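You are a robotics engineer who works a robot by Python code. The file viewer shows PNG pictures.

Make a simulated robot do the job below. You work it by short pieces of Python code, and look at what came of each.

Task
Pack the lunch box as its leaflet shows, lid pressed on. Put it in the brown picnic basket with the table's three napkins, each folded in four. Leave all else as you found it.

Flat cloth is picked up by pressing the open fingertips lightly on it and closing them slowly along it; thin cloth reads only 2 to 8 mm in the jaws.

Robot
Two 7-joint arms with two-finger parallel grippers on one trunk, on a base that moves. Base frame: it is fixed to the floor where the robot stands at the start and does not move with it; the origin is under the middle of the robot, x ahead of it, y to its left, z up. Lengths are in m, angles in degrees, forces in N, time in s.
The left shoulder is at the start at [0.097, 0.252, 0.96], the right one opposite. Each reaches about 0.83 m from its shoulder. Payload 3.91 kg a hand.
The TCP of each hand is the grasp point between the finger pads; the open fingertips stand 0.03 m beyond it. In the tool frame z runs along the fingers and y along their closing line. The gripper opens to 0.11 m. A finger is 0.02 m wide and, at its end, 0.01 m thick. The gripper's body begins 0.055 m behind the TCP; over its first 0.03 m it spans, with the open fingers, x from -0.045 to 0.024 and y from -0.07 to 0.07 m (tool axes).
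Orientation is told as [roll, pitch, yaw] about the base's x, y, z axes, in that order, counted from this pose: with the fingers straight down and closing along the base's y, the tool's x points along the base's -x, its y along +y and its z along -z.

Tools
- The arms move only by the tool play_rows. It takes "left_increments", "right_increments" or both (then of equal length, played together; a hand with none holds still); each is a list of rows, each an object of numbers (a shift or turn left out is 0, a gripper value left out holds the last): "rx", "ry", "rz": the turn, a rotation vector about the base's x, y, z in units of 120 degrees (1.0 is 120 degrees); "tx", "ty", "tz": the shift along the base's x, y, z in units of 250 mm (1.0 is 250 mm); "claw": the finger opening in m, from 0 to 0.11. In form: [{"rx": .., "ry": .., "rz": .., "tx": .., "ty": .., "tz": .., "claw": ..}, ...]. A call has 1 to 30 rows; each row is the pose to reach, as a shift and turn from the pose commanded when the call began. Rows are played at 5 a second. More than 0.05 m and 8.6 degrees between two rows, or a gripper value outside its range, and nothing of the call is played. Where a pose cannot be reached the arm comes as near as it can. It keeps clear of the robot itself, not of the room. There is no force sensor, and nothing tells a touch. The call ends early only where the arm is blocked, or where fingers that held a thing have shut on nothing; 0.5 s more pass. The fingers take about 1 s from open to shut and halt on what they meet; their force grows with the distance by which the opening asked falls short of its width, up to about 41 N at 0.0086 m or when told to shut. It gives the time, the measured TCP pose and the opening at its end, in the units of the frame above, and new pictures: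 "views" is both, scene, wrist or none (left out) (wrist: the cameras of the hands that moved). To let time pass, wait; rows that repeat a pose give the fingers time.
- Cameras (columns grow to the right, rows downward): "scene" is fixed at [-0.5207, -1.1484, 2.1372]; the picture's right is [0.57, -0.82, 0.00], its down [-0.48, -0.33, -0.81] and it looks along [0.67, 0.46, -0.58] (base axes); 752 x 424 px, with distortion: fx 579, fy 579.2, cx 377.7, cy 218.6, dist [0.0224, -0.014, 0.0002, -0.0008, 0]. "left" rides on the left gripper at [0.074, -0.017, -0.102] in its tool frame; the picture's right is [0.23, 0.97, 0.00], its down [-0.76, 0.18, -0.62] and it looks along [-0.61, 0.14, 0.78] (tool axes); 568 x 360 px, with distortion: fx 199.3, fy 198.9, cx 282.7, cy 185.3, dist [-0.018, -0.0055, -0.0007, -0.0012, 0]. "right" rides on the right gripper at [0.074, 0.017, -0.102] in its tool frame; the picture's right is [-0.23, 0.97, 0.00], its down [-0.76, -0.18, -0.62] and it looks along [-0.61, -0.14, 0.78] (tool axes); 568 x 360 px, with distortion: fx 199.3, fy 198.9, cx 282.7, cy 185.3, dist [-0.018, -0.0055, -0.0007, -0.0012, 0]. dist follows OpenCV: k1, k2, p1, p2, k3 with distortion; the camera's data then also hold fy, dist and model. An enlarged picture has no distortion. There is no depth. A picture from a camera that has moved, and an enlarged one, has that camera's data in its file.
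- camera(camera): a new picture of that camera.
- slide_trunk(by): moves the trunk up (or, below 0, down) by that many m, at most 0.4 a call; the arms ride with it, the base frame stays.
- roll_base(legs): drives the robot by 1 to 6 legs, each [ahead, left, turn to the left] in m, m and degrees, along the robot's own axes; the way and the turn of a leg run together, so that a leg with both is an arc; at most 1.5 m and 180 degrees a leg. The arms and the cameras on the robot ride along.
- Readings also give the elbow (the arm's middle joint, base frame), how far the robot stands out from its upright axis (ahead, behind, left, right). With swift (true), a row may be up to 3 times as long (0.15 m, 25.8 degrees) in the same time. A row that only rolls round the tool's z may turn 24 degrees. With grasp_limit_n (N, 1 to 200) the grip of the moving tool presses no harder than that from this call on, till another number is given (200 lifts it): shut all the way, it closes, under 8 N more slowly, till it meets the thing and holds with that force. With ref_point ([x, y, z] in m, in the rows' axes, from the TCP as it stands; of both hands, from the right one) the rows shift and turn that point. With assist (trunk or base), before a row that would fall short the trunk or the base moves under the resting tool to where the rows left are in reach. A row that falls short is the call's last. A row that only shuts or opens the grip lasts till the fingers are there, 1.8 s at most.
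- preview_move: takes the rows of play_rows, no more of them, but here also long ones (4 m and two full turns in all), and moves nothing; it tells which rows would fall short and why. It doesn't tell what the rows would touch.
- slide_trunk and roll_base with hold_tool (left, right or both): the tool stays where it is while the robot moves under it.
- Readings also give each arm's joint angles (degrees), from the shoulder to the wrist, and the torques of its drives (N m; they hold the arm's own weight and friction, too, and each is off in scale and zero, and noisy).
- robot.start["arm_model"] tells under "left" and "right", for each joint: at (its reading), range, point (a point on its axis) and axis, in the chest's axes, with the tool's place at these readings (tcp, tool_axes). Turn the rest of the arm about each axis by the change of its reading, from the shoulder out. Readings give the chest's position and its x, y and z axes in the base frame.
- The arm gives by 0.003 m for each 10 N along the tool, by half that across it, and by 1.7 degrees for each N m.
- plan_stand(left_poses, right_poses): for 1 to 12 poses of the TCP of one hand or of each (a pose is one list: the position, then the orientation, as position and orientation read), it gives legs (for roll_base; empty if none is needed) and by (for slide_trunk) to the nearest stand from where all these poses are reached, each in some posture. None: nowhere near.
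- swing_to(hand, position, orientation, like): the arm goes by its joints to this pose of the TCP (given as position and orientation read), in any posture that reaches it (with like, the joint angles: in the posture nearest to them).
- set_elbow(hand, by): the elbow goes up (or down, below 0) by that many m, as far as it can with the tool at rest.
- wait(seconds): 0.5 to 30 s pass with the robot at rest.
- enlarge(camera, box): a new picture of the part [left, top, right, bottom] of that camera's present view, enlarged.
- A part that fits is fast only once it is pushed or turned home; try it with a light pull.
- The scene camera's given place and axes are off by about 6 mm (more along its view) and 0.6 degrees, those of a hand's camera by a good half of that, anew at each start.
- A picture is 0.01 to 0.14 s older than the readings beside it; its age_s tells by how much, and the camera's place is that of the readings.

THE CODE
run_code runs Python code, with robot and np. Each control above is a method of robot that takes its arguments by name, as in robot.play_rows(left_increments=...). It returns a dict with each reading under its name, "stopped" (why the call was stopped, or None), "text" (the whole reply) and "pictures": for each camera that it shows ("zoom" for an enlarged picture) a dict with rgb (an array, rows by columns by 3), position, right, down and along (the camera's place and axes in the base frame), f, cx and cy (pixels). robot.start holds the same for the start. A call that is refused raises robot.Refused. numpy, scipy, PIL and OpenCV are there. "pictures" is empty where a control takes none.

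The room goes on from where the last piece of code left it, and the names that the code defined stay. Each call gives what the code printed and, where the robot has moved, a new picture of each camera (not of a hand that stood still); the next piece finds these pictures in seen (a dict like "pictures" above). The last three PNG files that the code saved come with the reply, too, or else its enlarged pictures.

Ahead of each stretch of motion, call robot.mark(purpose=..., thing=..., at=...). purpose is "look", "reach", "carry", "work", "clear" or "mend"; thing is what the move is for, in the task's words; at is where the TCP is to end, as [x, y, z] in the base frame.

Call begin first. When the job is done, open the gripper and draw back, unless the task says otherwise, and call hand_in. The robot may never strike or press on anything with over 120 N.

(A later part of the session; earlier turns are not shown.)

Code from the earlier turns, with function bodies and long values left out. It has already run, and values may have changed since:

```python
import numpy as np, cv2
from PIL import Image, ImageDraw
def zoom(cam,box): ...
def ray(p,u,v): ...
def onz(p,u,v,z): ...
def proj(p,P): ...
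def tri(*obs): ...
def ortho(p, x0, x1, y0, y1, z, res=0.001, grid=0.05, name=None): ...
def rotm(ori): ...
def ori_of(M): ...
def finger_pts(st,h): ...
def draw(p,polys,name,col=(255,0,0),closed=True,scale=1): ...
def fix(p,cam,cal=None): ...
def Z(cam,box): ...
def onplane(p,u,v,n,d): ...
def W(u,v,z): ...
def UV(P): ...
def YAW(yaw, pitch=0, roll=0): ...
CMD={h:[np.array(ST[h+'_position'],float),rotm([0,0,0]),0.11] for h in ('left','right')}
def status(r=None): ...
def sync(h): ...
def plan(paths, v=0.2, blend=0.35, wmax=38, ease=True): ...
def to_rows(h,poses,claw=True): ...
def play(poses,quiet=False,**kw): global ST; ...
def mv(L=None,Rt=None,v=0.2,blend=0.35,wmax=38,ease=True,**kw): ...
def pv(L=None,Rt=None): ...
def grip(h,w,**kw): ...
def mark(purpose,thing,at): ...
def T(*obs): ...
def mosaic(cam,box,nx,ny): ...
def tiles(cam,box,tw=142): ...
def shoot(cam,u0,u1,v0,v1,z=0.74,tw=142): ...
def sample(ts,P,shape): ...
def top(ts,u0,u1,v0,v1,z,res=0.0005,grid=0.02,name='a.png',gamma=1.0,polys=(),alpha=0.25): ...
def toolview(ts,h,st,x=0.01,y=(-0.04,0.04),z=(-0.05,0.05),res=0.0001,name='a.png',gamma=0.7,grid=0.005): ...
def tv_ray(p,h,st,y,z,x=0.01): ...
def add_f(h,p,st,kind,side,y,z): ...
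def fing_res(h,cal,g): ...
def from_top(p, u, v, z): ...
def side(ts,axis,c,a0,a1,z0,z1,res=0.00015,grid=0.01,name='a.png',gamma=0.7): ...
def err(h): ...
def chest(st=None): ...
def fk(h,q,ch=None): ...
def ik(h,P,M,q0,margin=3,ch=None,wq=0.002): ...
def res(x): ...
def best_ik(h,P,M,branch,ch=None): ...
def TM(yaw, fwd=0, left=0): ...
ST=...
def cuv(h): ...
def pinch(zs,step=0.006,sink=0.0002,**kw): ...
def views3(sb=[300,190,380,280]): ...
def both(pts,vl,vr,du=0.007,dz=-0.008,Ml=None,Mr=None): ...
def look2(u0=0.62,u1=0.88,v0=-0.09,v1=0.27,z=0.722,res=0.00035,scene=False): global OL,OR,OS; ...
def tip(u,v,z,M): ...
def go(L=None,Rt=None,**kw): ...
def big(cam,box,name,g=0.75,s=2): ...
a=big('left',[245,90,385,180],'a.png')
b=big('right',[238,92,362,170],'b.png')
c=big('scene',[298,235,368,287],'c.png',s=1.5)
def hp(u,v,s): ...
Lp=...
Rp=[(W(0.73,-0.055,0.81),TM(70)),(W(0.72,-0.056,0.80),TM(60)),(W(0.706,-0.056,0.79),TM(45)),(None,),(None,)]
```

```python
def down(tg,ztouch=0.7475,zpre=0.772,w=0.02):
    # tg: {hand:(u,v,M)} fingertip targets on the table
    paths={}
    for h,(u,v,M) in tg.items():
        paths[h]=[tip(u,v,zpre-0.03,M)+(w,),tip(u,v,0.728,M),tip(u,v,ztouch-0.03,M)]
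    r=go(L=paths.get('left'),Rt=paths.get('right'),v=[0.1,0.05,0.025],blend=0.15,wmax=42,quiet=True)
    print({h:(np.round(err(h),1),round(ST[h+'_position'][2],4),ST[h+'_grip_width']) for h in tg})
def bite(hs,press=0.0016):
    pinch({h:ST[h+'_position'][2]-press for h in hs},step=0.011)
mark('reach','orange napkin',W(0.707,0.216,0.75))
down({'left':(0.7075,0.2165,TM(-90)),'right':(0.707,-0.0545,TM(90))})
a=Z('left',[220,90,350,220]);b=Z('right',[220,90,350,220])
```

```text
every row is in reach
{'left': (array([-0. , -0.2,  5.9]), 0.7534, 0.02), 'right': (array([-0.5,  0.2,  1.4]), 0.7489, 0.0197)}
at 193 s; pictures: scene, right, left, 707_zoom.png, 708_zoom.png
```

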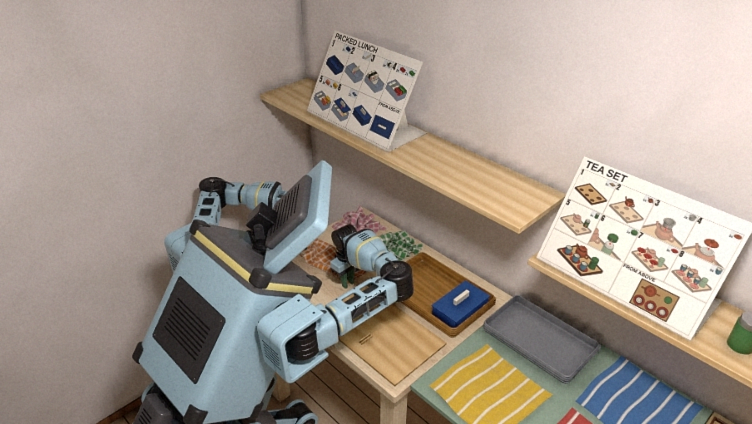

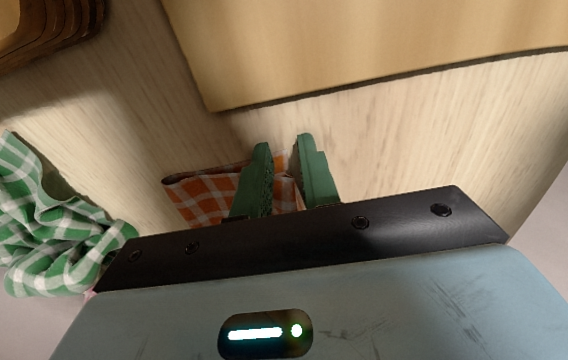

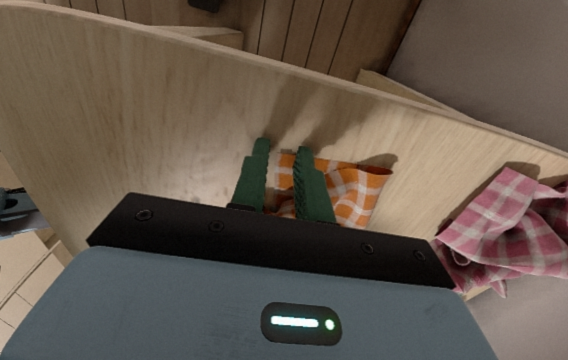

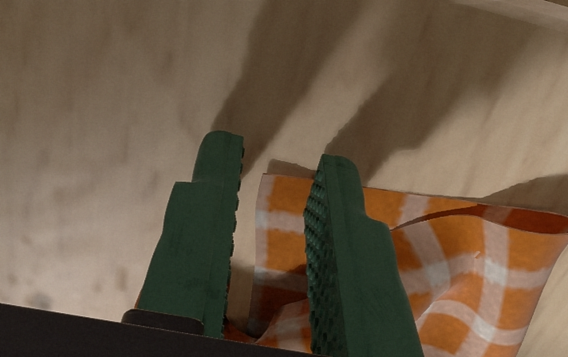

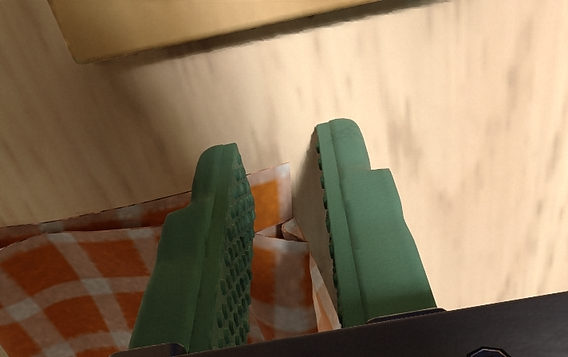

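```python
bite(['left','right'])
a=Z('left',[220,90,350,220]);b=Z('right',[220,90,350,220])
```

```text
pinch {'left': (0.0, array([ 0.8, -0.6,  1.7])), 'right': (0.0, array([-0.2,  0.3,  1.8]))} 0.7 s
at 193 s; pictures: scene, right, left, 711_zoom.png, 712_zoom.png
```

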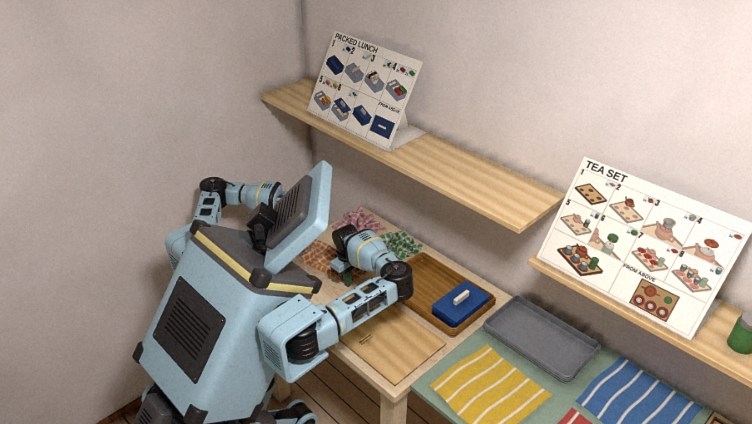

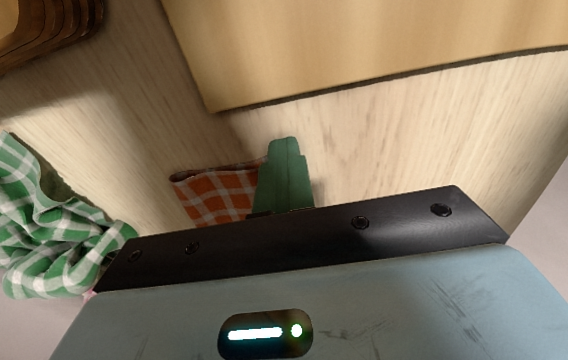

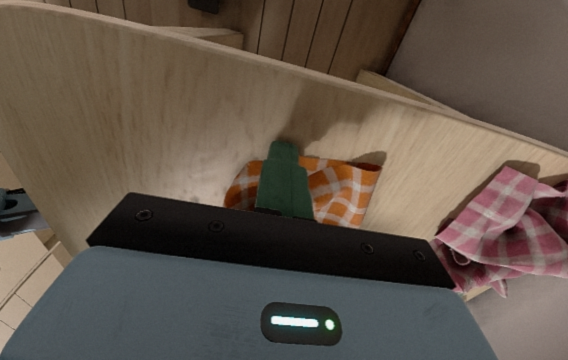

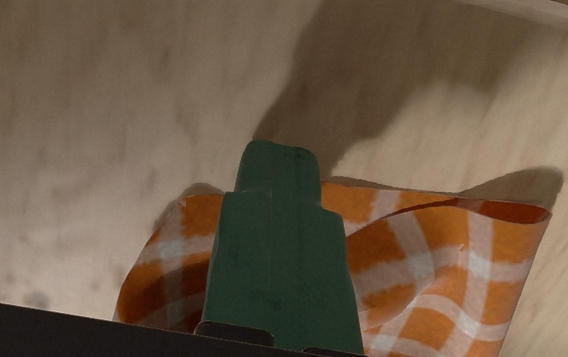

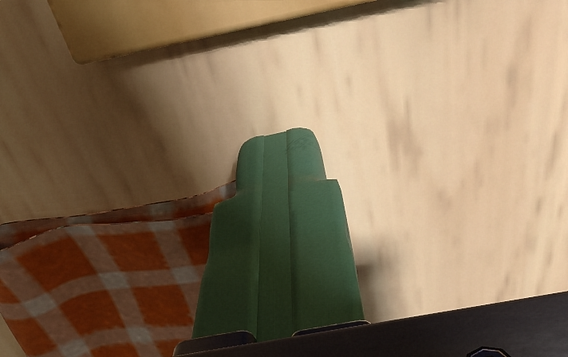

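```python
r=mv(L=[(W(0.7075,0.2165,0.772),)],Rt=[(W(0.707,-0.0545,0.768),)],v=0.05)
a=Z('left',[220,90,350,220]);b=Z('right',[220,90,350,220]);c=Z('scene',[315,255,375,295])
```

```text
left uvz [0.7076 0.2166 0.7724] ori [0.2, 0.2, -100.1] w 0.0 err mm [0.1 0.1 0.4] q [131.8, 57.6, -95.6, 113.8, 90.9, -87.3, -33.6] elb [0.5126 0.4548 0.977 ]
right uvz [ 0.7074 -0.0543  0.7681] ori [0.2, 0.1, 80.1] w 0.0 err mm [0.4 0.2 0.1] q [130.7, 11.7, -94.8, 94.4, 92.9, -85.8, -8.1] elb [ 0.635  -0.3531  0.9801]
t 194.4 stopped None base [0.1977, -0.0932, -10.3] chest [0.2749, -0.1098, 0.9768]
at 194 s; pictures: scene, right, left, 715_zoom.png, 716_zoom.png, 717_zoom.png
```

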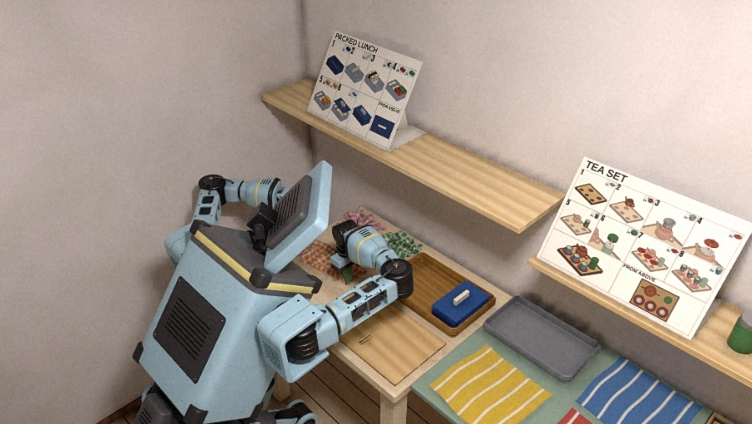

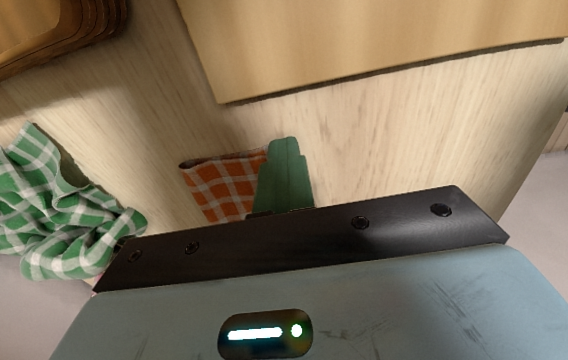

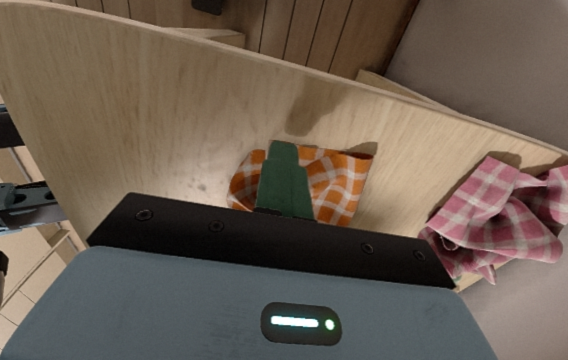

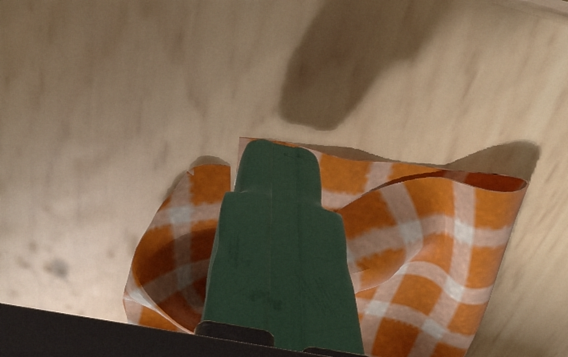

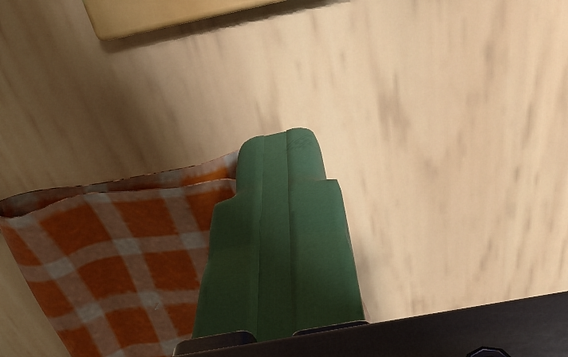

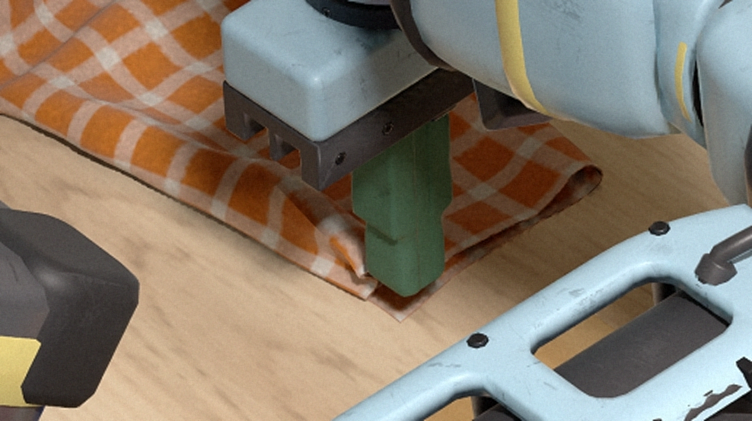

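```python
mark('mend','orange napkin',W(0.70,-0.052,0.75))
r=go(Rt=[(W(0.70,-0.052,0.775),TM(45),0.042)],v=0.06,wmax=42,quiet=True)
def look1(h,u,v,s=0.06,z=None,name='b.png'):
    z=z or (0.720 if h=='right' else 0.723)
    ts=shoot(h,u-s,u+s,v-s,v+s,z,tw=142); u0=round(u-s,2); v0=round(v-s,2)
    top(ts,u0,u0+2*s,v0,v0+2*s,z,res=s/350,grid=0.01,name=name,alpha=0.18,gamma=0.75); print(h,'cam',UV(ts[0]['position'])); return ts
OR=look1('right',0.70,-0.04)
```

```text
every row is in reach
right cam [ 0.6418 -0.0918  0.8739]
at 196 s; pictures: scene, right, b.png
```

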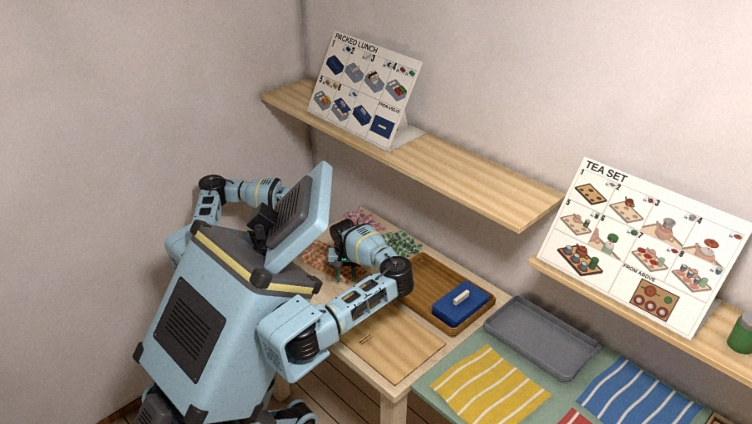

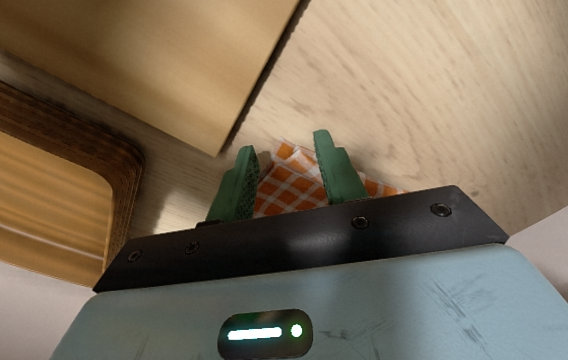

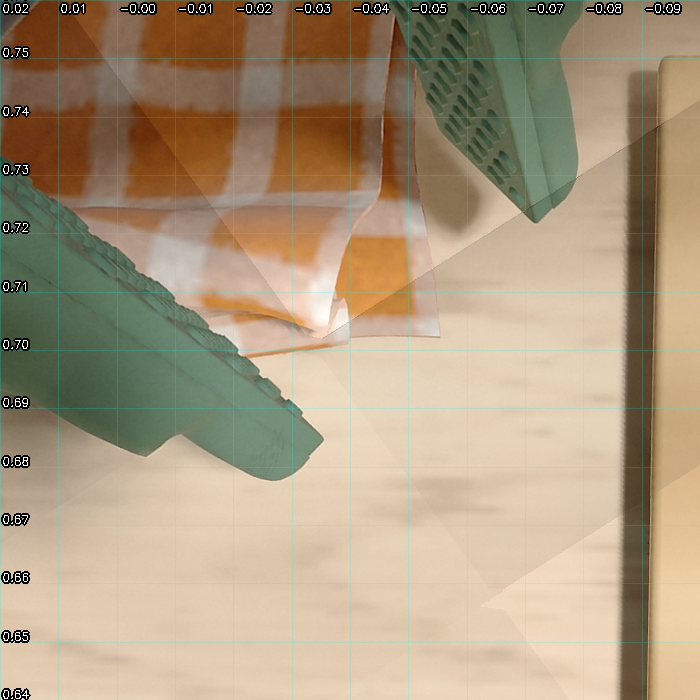

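```python
def pinch(zs,step=0.005,**kw):
    # tiny alternating tilt-free drift keeps the rows flowing at 5 a second
    n=int(np.ceil(max(CMD[h][2] for h in zs)/step)); poses={}
    for h,z in zs.items():
        P=CMD[h][0].copy(); P[2]=z; w0=CMD[h][2]
        poses[h]=[(P+np.array([0,0,0.0003*((n-1-i)%2)]),CMD[h][1],w0*(1-(i+1)/n)) for i in range(n)]
    t0=ST['clock']; r=play(poses,quiet=True,**kw); print('pinch',{h:(ST[h+'_grip_width'],np.round(err(h),1)) for h in zs},round(ST['clock']-t0,1),'s')
def bite(hs,press=0.0012,step=0.006):
    pinch({h:ST[h+'_position'][2]-press for h in hs},step=step)
ZT={'left':0.751,'right':0.7465}
def down(tg,zpre=0.770,dz=0):
    paths={}
    for h,(u,v,M,w) in tg.items():
        zt=ZT[h]+dz-0.03
        paths[h]=[tip(u,v,zpre-0.03,M)+(w,),tip(u,v,zt+0.009,M),tip(u,v,zt,M)]
    r=go(L=paths.get('left'),Rt=paths.get('right'),v=[0.1,0.05,0.025],blend=0.15,wmax=42,quiet=True)
    print({h:(np.round(err(h),1),round(ST[h+'_position'][2],4),ST[h+'_grip_width']) for h in tg})
down({'right':(0.7056,-0.049,TM(45),0.042)})
a=Z('right',[220,100,350,210])
if err('right')[2]>0.6 and ST['right_position'][2]<0.7505:
    bite(['right'])
b=Z('right',[220,100,350,210]);c=Z('scene',[315,255,375,295])
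```

```text
every row is in reach
{'right': (array([0.2, 0.2, 1.9]), 0.7484, 0.0418)}
pinch {'right': (0.0023, array([0. , 0.7, 1. ]))} 7.6 s
at 205 s; pictures: scene, right, 731_zoom.png, 733_zoom.png, 734_zoom.png
```

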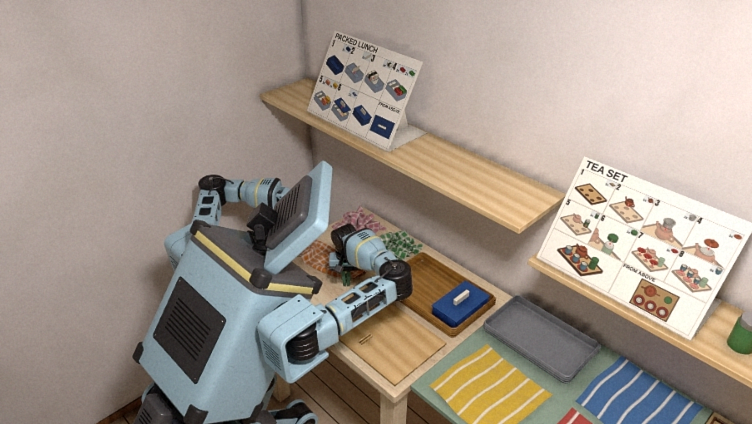

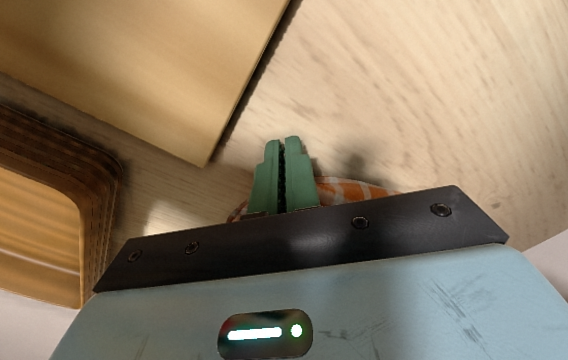

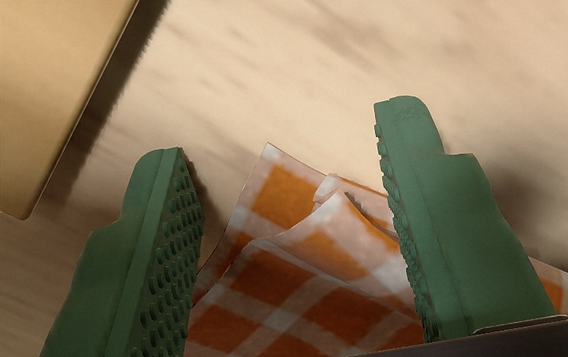

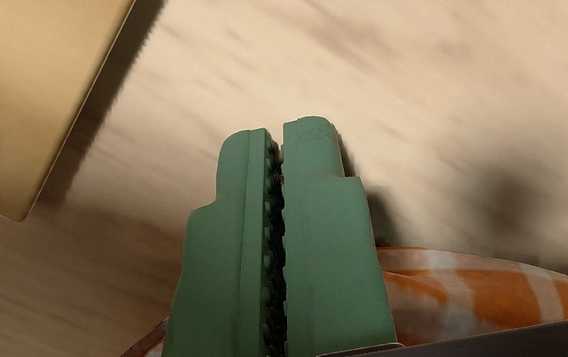

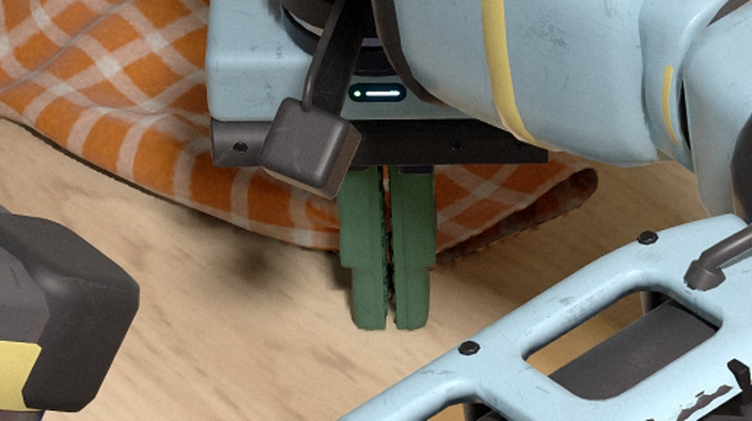

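```python
r=go(L=[(W(0.70,0.21,0.78),TM(-60),0.046)],v=0.06,wmax=42,quiet=True)
OL=look1('left',0.70,0.20,name='a.png')
```

```text
every row is in reach
left cam [0.6491 0.2655 0.8828]
at 206 s; pictures: scene, left, a.png
```

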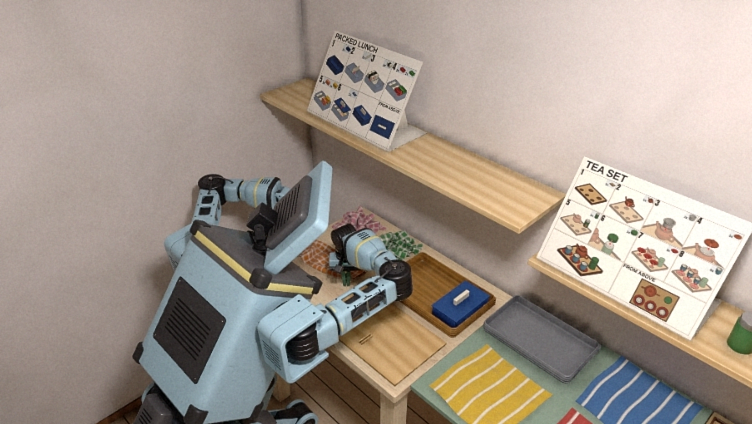

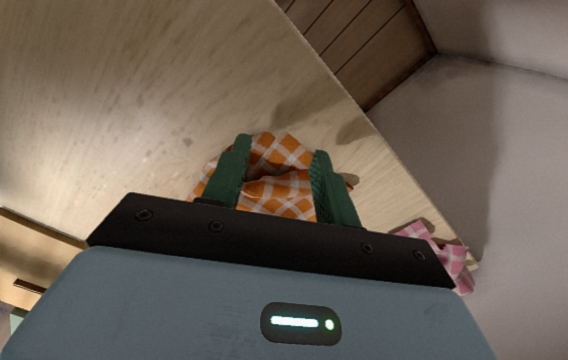

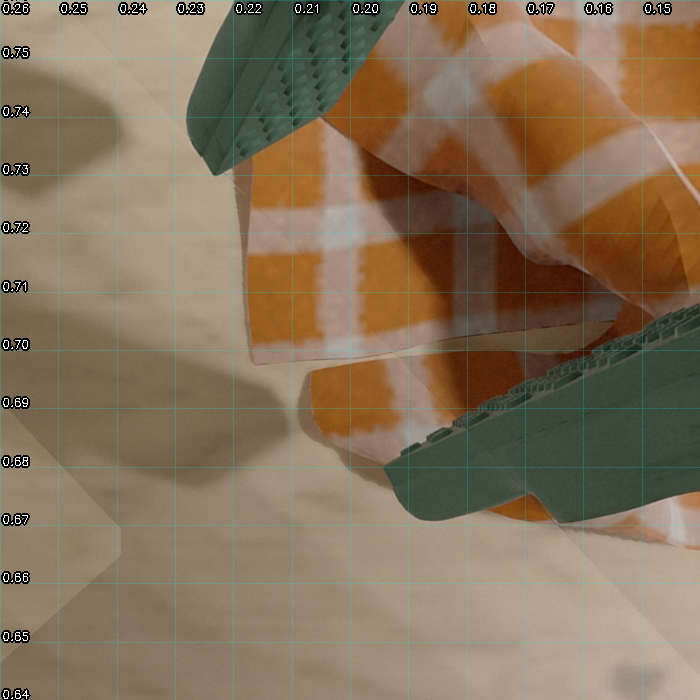

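```python
down({'left':(0.70,0.208,TM(-60),0.074)})
a=Z('left',[190,100,380,210])
if err('left')[2]>0.6 and ST['left_position'][2]<0.756:
    bite(['left'],step=0.025)
    r=go(L=[(W(0.70,0.208,0.77),),(W(0.705,0.208,0.80),)],Rt=[(W(0.7056,-0.049,0.766),),(W(0.71,-0.047,0.796),)],v=[0.04,0.06])
b=Z('left',[190,90,400,220]);c=Z('scene',[300,240,385,295])
```

```text
every row is in reach
{'left': (array([-0.4, -0.2,  2.6]), 0.7536, 0.0737)}
pinch {'left': (0.0023, array([-0.3, -0.1,  1.4]))} 2.4 s
every row is in reach
left uvz [0.7045 0.2077 0.8004] ori [0.2, -0.1, -69.9] w 0.0023 err mm [-0.5 -0.3  0.4] q [134.7, 56.8, -93.7, 114.5, 94.1, -90.3, -1.9] elb [0.5163 0.4524 0.986 ]
right uvz [ 0.7096 -0.0469  0.7958] ori [0.2, 0.2, 35.3] w 0.0023 err mm [-0.4  0.1 -0.2] q [133.9, 10.5, -93.5, 92.6, 96.2, -87.4, 36.1] elb [ 0.6348 -0.3462  0.9971]
t 211.7 stopped None base [0.1977, -0.0932, -10.3] chest [0.2756, -0.1097, 0.9753]
at 212 s; pictures: scene, right, left, 748_zoom.png, 752_zoom.png, 753_zoom.png
```

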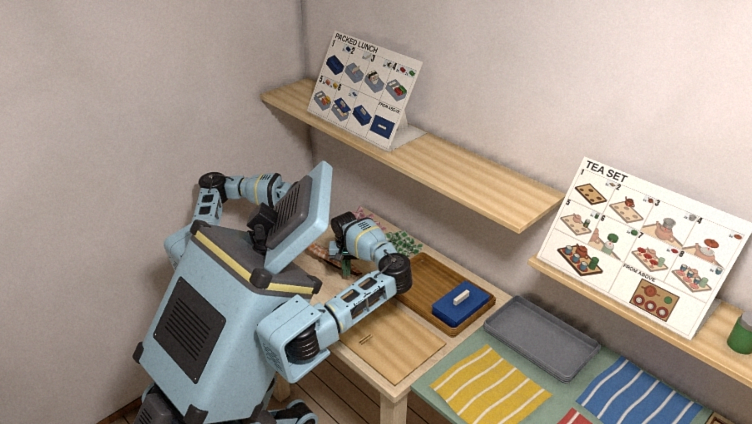

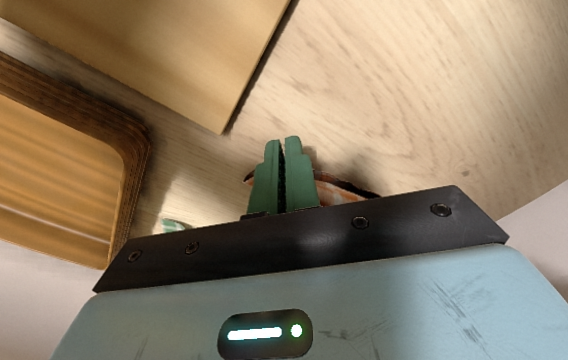

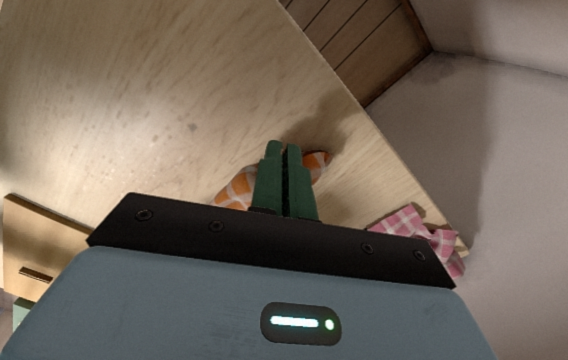

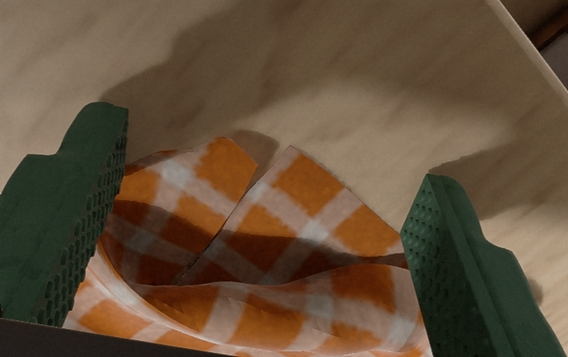

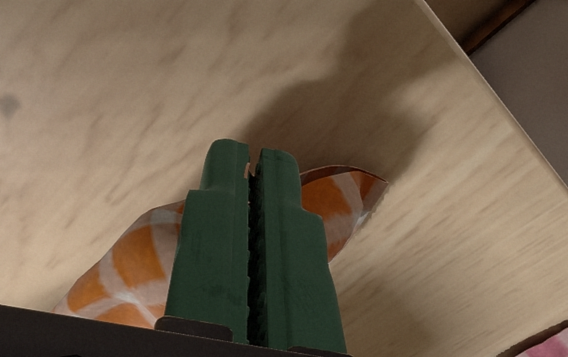

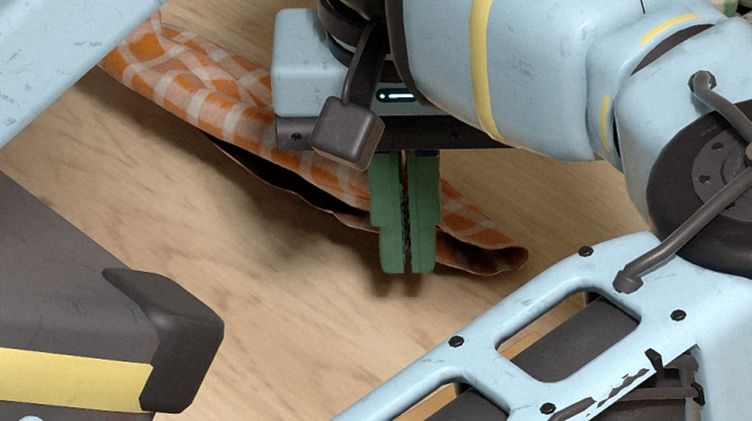

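```python
mark('work','orange napkin',W(0.73,-0.05,0.905))
r=go(L=[(W(0.725,0.200,0.908),TM(-75))],Rt=[(W(0.73,-0.052,0.904),TM(70))],v=0.1)
c=Z('scene',[295,205,385,290]);a=Z('left',[170,60,400,220]);b=Z('right',[170,60,400,220])
```

```text
every row is in reach
left uvz [0.7245 0.2    0.9082] ori [0.3, 0.0, -84.8] w 0.0023 err mm [-0.5  0.   0.2] q [144.0, 51.3, -87.7, 105.1, 103.7, -101.5, -19.0] elb [0.5314 0.4307 1.0291]
right uvz [ 0.73   -0.0514  0.9033] ori [-0.2, 0.4, 60.4] w 0.0023 err mm [ 0.   0.6 -0.7] q [142.1, 9.1, -86.4, 83.9, 103.4, -97.6, 5.3] elb [ 0.627  -0.3372  1.048 ]
t 213.6 stopped None base [0.1977, -0.0932, -10.3] chest [0.2754, -0.1097, 0.9754]
at 214 s; pictures: scene, right, left, 757_zoom.png, 758_zoom.png, 759_zoom.png
```

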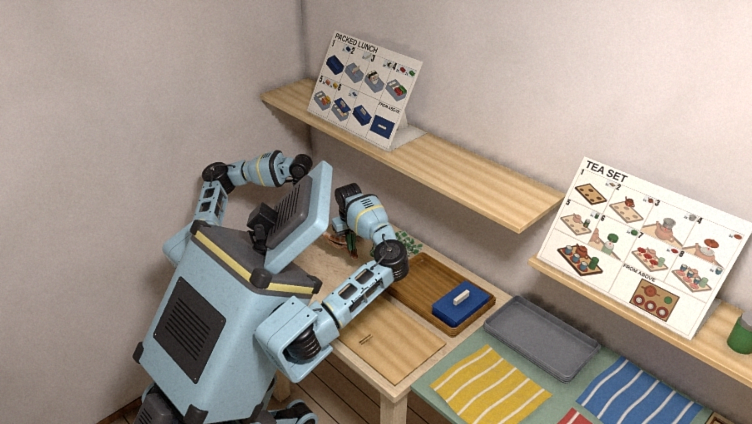

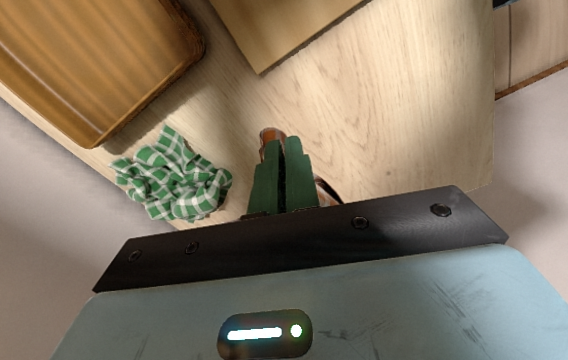

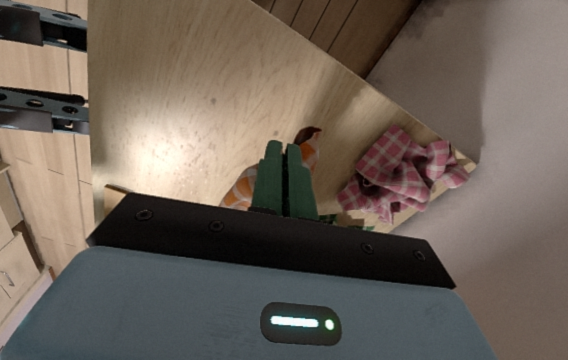

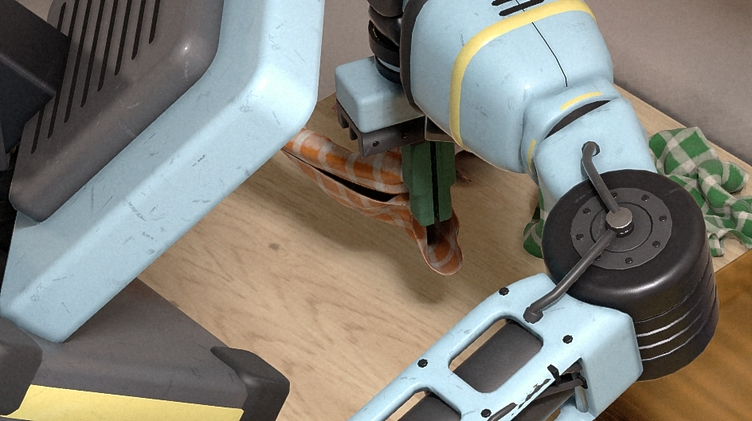

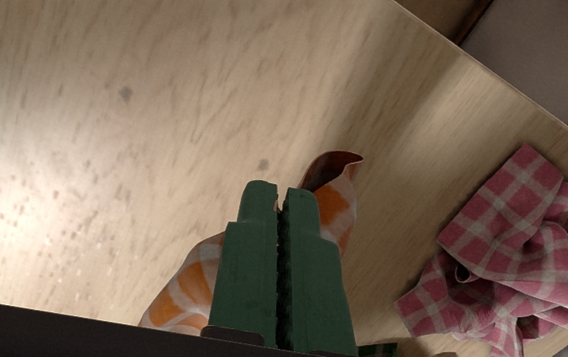

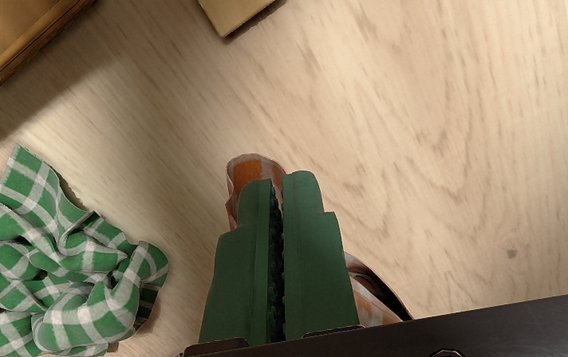

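```python
Lp=[tip(0.735,0.203,0.85,TM(-75)),tip(0.68,0.203,0.79,TM(-65)),tip(0.612,0.202,0.762,TM(-55))]
Rp=[tip(0.74,-0.058,0.846,TM(70)),tip(0.685,-0.058,0.786,TM(62)),tip(0.617,-0.057,0.758,TM(52))]
mark('work','orange napkin',W(0.62,-0.057,0.755))
r=go(L=Lp,Rt=Rp,v=[0.05,0.09,0.08])
look2(0.54,0.82,scene=True)
```

```text
every row is in reach
left uvz [0.6122 0.2017 0.792 ] ori [0.1, -0.1, -65.1] w 0.0023 err mm [ 0.2 -0.3  0. ] q [135.3, 65.0, -94.6, 134.3, 93.7, -89.3, 14.5] elb [0.4769 0.4793 0.983 ]
right uvz [ 0.617  -0.0567  0.7872] ori [0.1, 0.4, 42.1] w 0.0023 err mm [ 0.   0.3 -0.8] q [134.3, 13.5, -93.9, 112.6, 95.4, -85.6, 46.2] elb [ 0.6326 -0.3628  0.9989]
t 217.4 stopped None base [0.1977, -0.0932, -10.3] chest [0.2754, -0.1099, 0.9757]
cams [0.5568 0.2523 0.8949] [ 0.5643 -0.1032  0.8872]
at 217 s; pictures: scene, right, left, a.png, b.png, c.png
```

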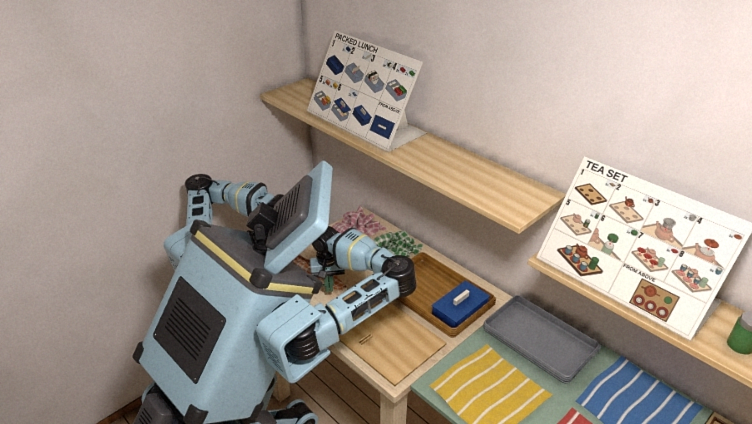

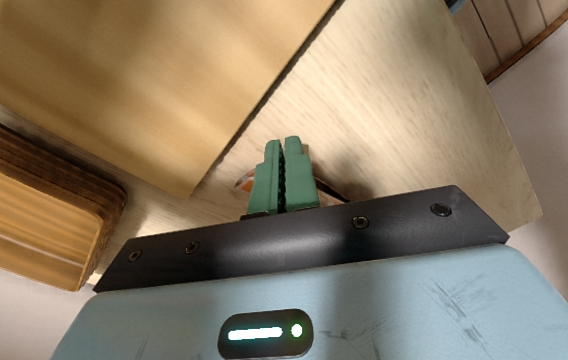

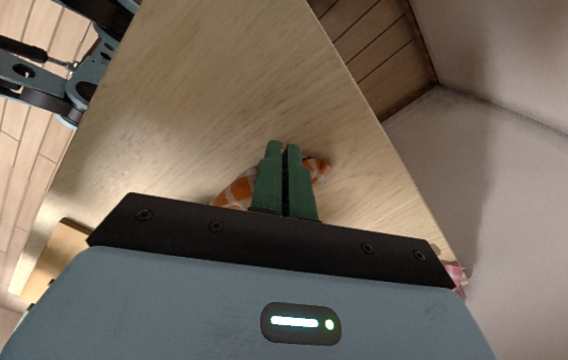

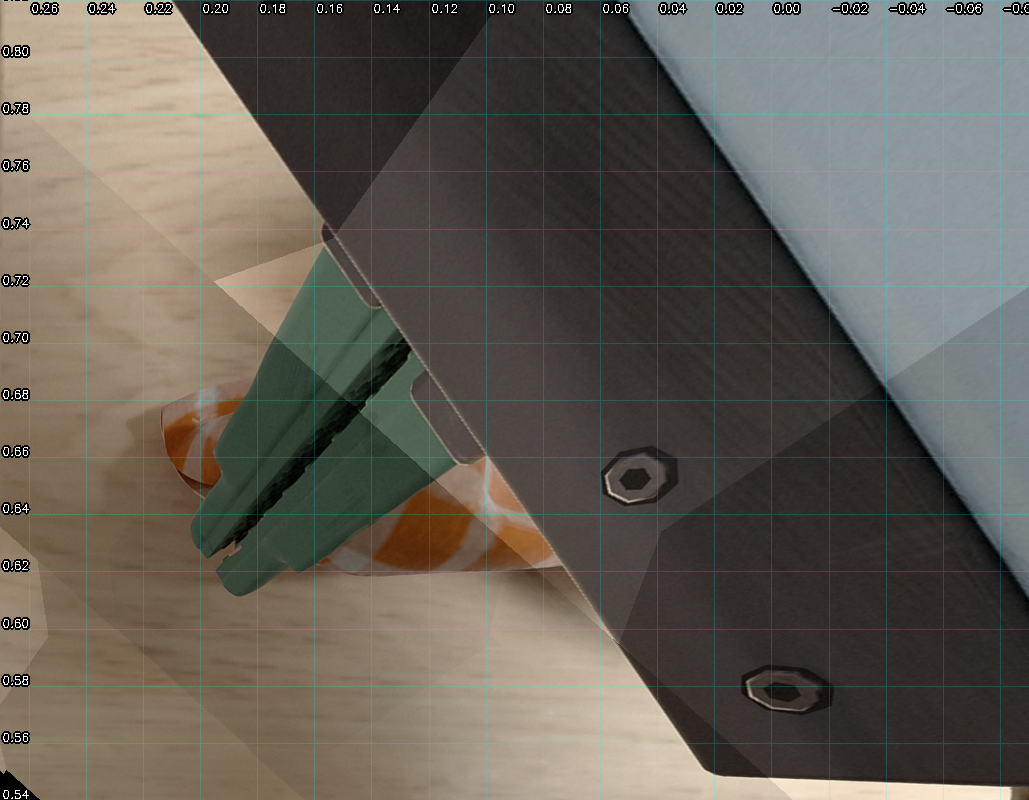

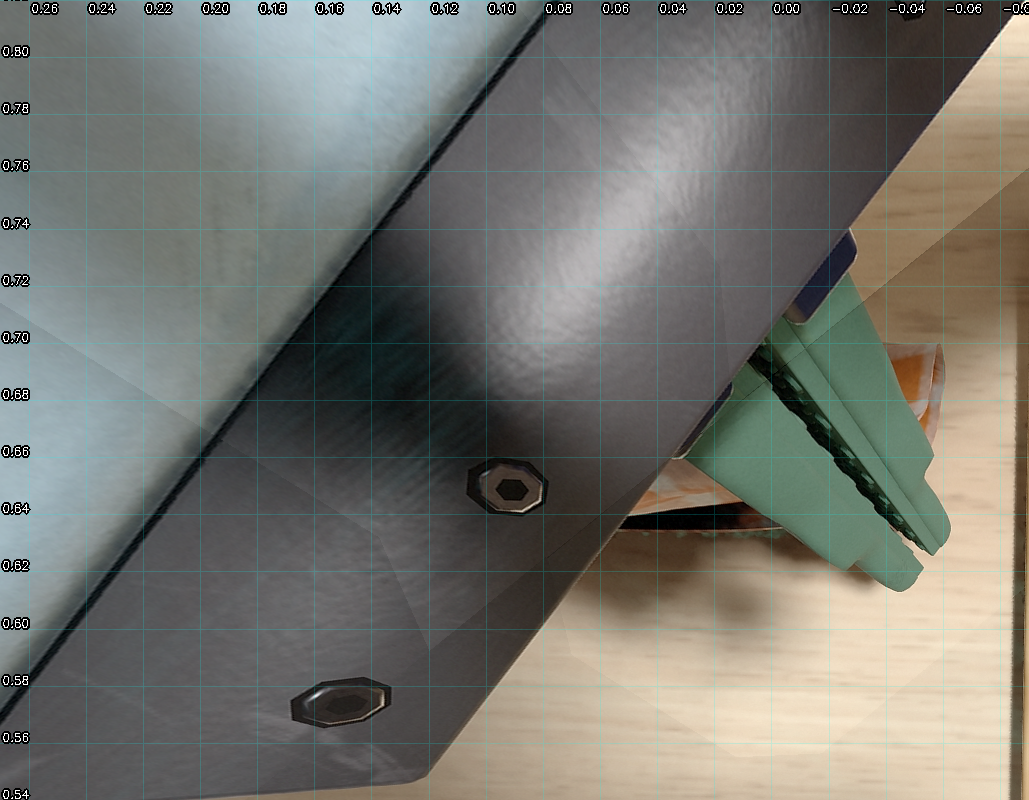

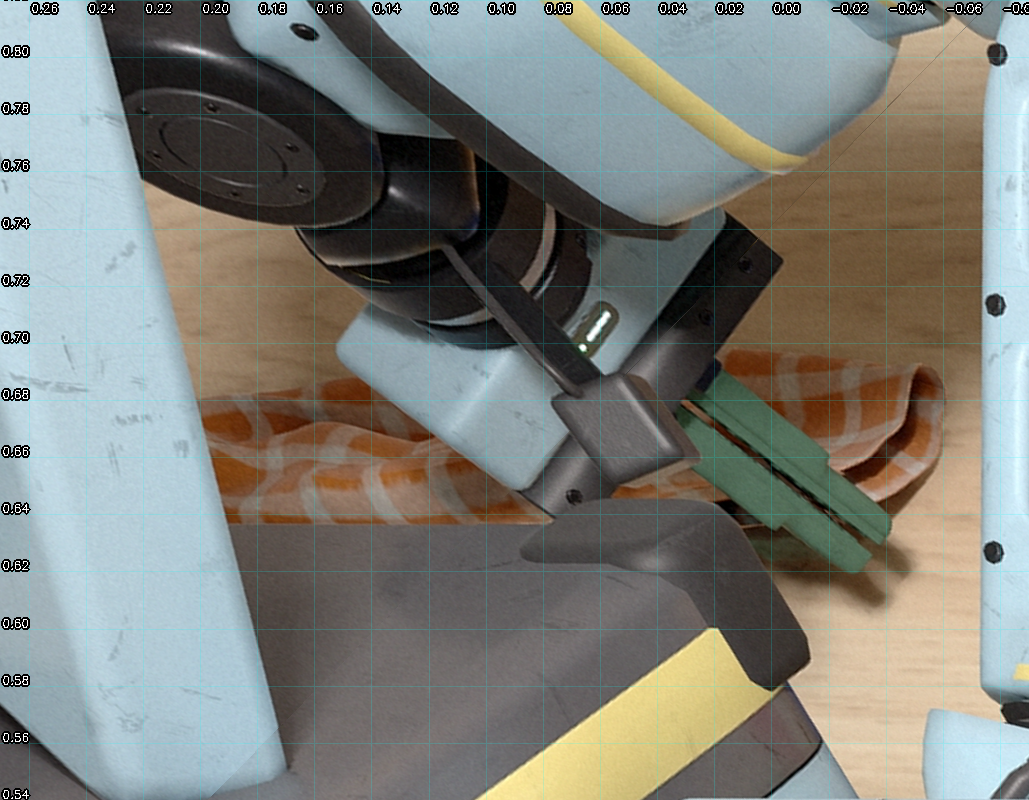

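```python
Lp=[tip(0.585,0.204,0.742,TM(-50)),tip(0.57,0.205,0.727,TM(-45))]
Rp=[tip(0.59,-0.058,0.738,TM(48)),tip(0.575,-0.059,0.723,TM(45))]
r=go(L=Lp,Rt=Rp,v=[0.06,0.04])
look2(0.50,0.78,scene=True)
```

```text
every row is in reach
left uvz [0.5702 0.2034 0.7575] ori [-0.3, -0.1, -55.4] w 0.0023 err mm [ 0.2 -1.6  0.5] q [130.5, 69.0, -96.9, 142.5, 87.4, -86.4, 28.5] elb [0.4566 0.4907 0.9669]
right uvz [ 0.5752 -0.0578  0.752 ] ori [0.3, 0.3, 35.4] w 0.0023 err mm [ 0.2  1.2 -1. ] q [131.1, 12.7, -96.9, 119.9, 90.2, -82.9, 61.2] elb [ 0.6349 -0.3593  0.9789]
t 219.3 stopped None base [0.1977, -0.0932, -10.3] chest [0.2753, -0.1098, 0.9757]
cams [0.5071 0.2445 0.8605] [ 0.5176 -0.0984  0.8519]
at 219 s; pictures: scene, right, left, a.png, b.png, c.png
```

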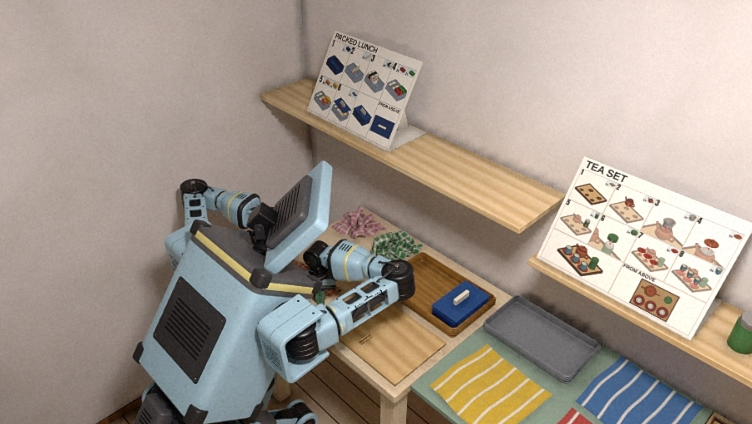

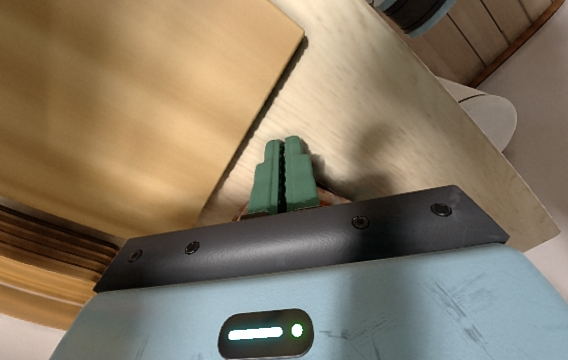

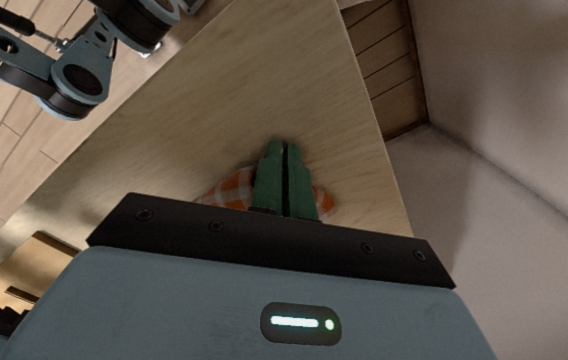

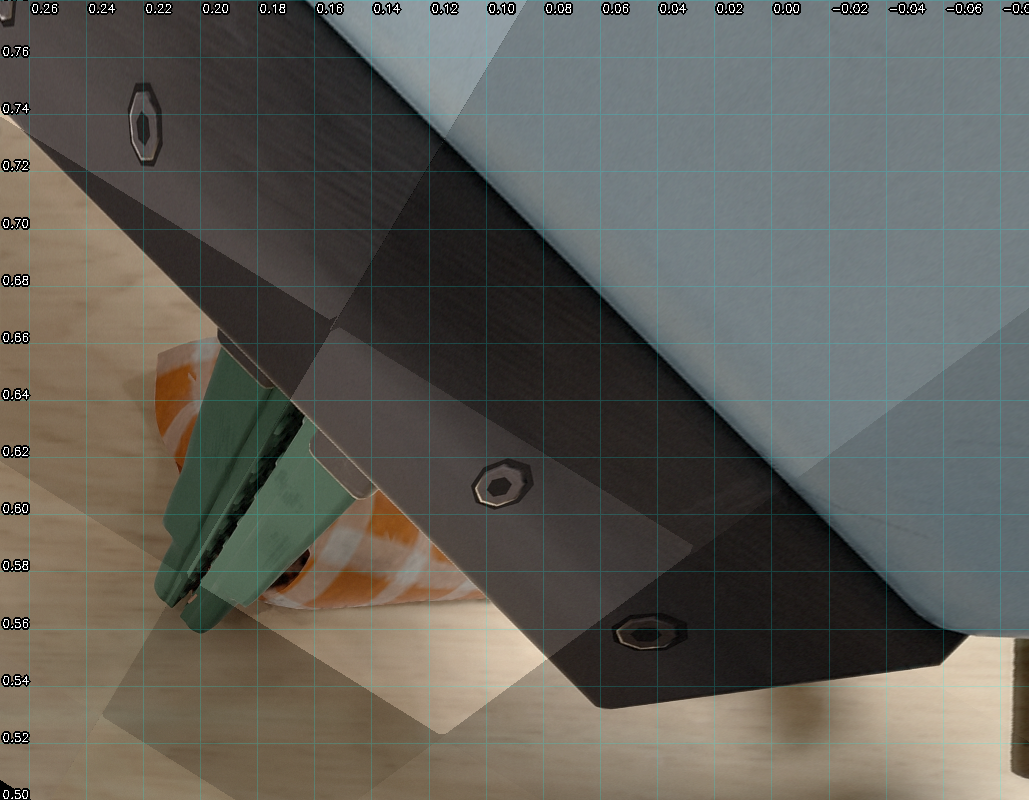

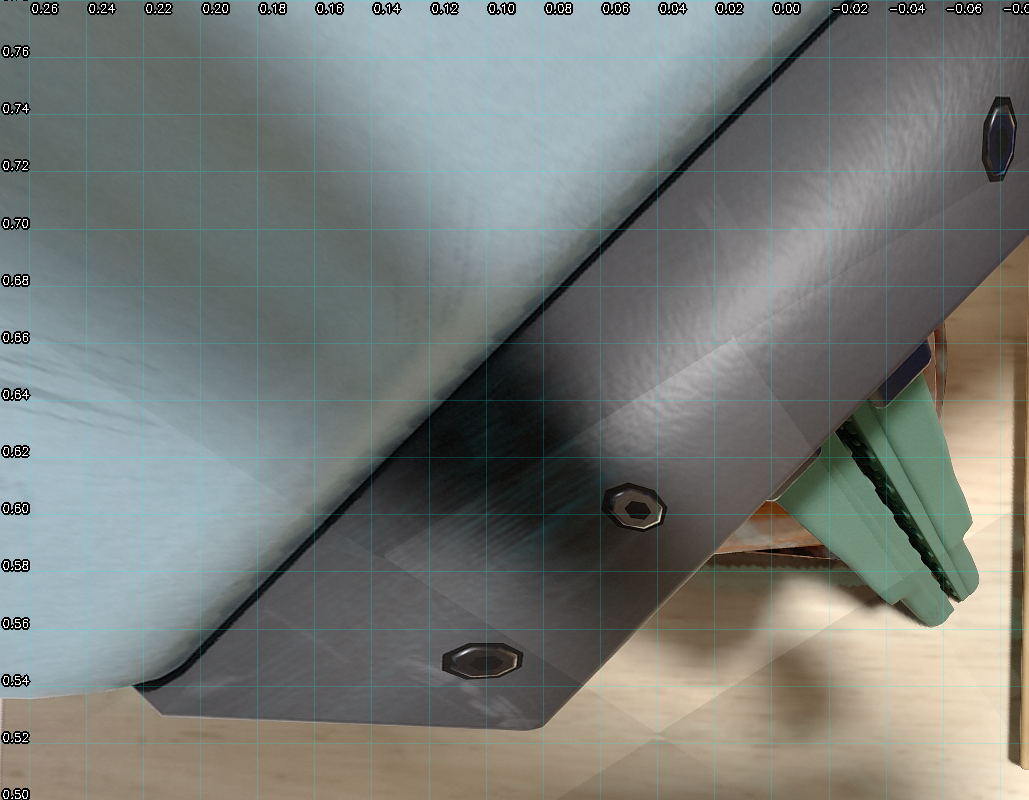

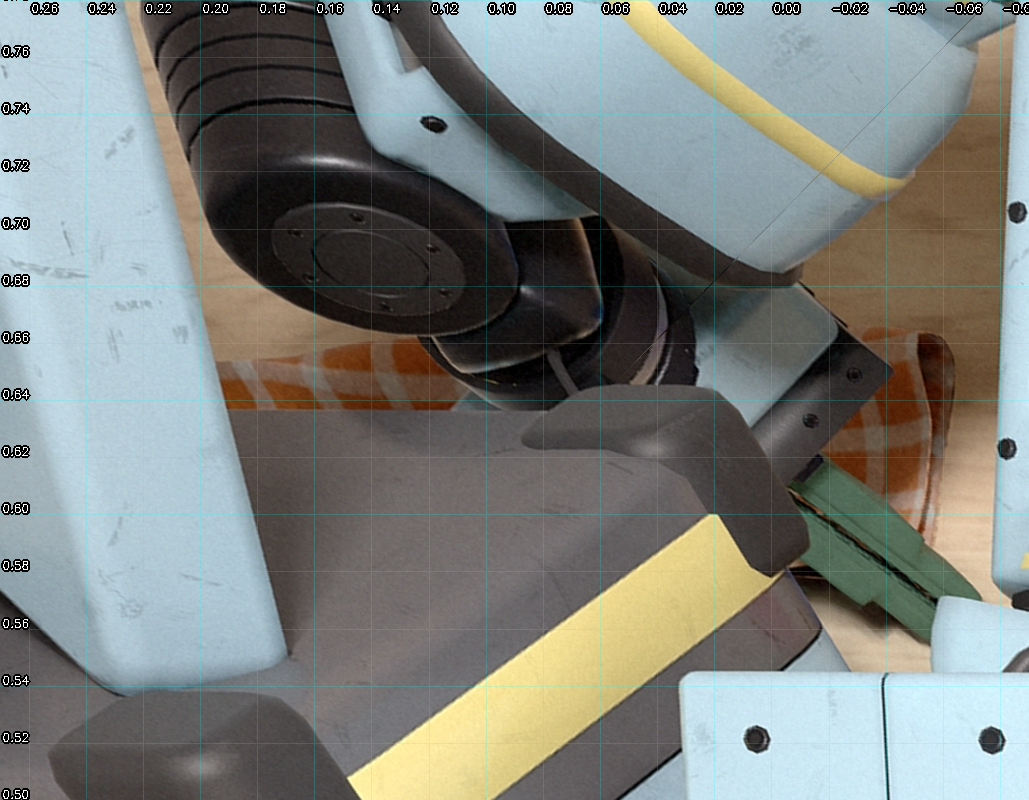

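```python
mark('clear','orange napkin',W(0.62,-0.06,0.85))
r=mv(L=[(W(0.57,0.203,0.757),None,0.02)],Rt=[(W(0.575,-0.057,0.753),None,0.02)],ease=False,quiet=True)
r=go(L=[(W(0.566,0.208,0.79),),(W(0.66,0.15,0.86),TM(-70),0.045)],Rt=[(W(0.571,-0.061,0.79),),(W(0.58,-0.06,0.83),TM(55),0.045)],v=[0.06,0.15])
look2(0.50,0.78,scene=True)
```

```text
every row is in reach
left uvz [0.6606 0.1498 0.8606] ori [0.0, 0.1, -79.9] w 0.0449 err mm [ 0.6 -0.2  0.6] q [139.5, 50.9, -88.1, 121.4, 102.3, -95.7, 1.7] elb [0.5366 0.4298 1.0138]
right uvz [ 0.5798 -0.0599  0.8296] ori [0.1, 0.0, 45.2] w 0.0452 err mm [-0.2  0.1 -0.4] q [137.4, 13.8, -88.8, 118.8, 100.1, -88.4, 49.4] elb [ 0.629  -0.3653  1.023 ]
t 222.5 stopped None base [0.1977, -0.0932, -10.3] chest [0.275, -0.1096, 0.9779]
cams [0.6204 0.2124 0.9639] [ 0.5292 -0.1101  0.9293]
at 222 s; pictures: scene, right, left, a.png, b.png, c.png
```

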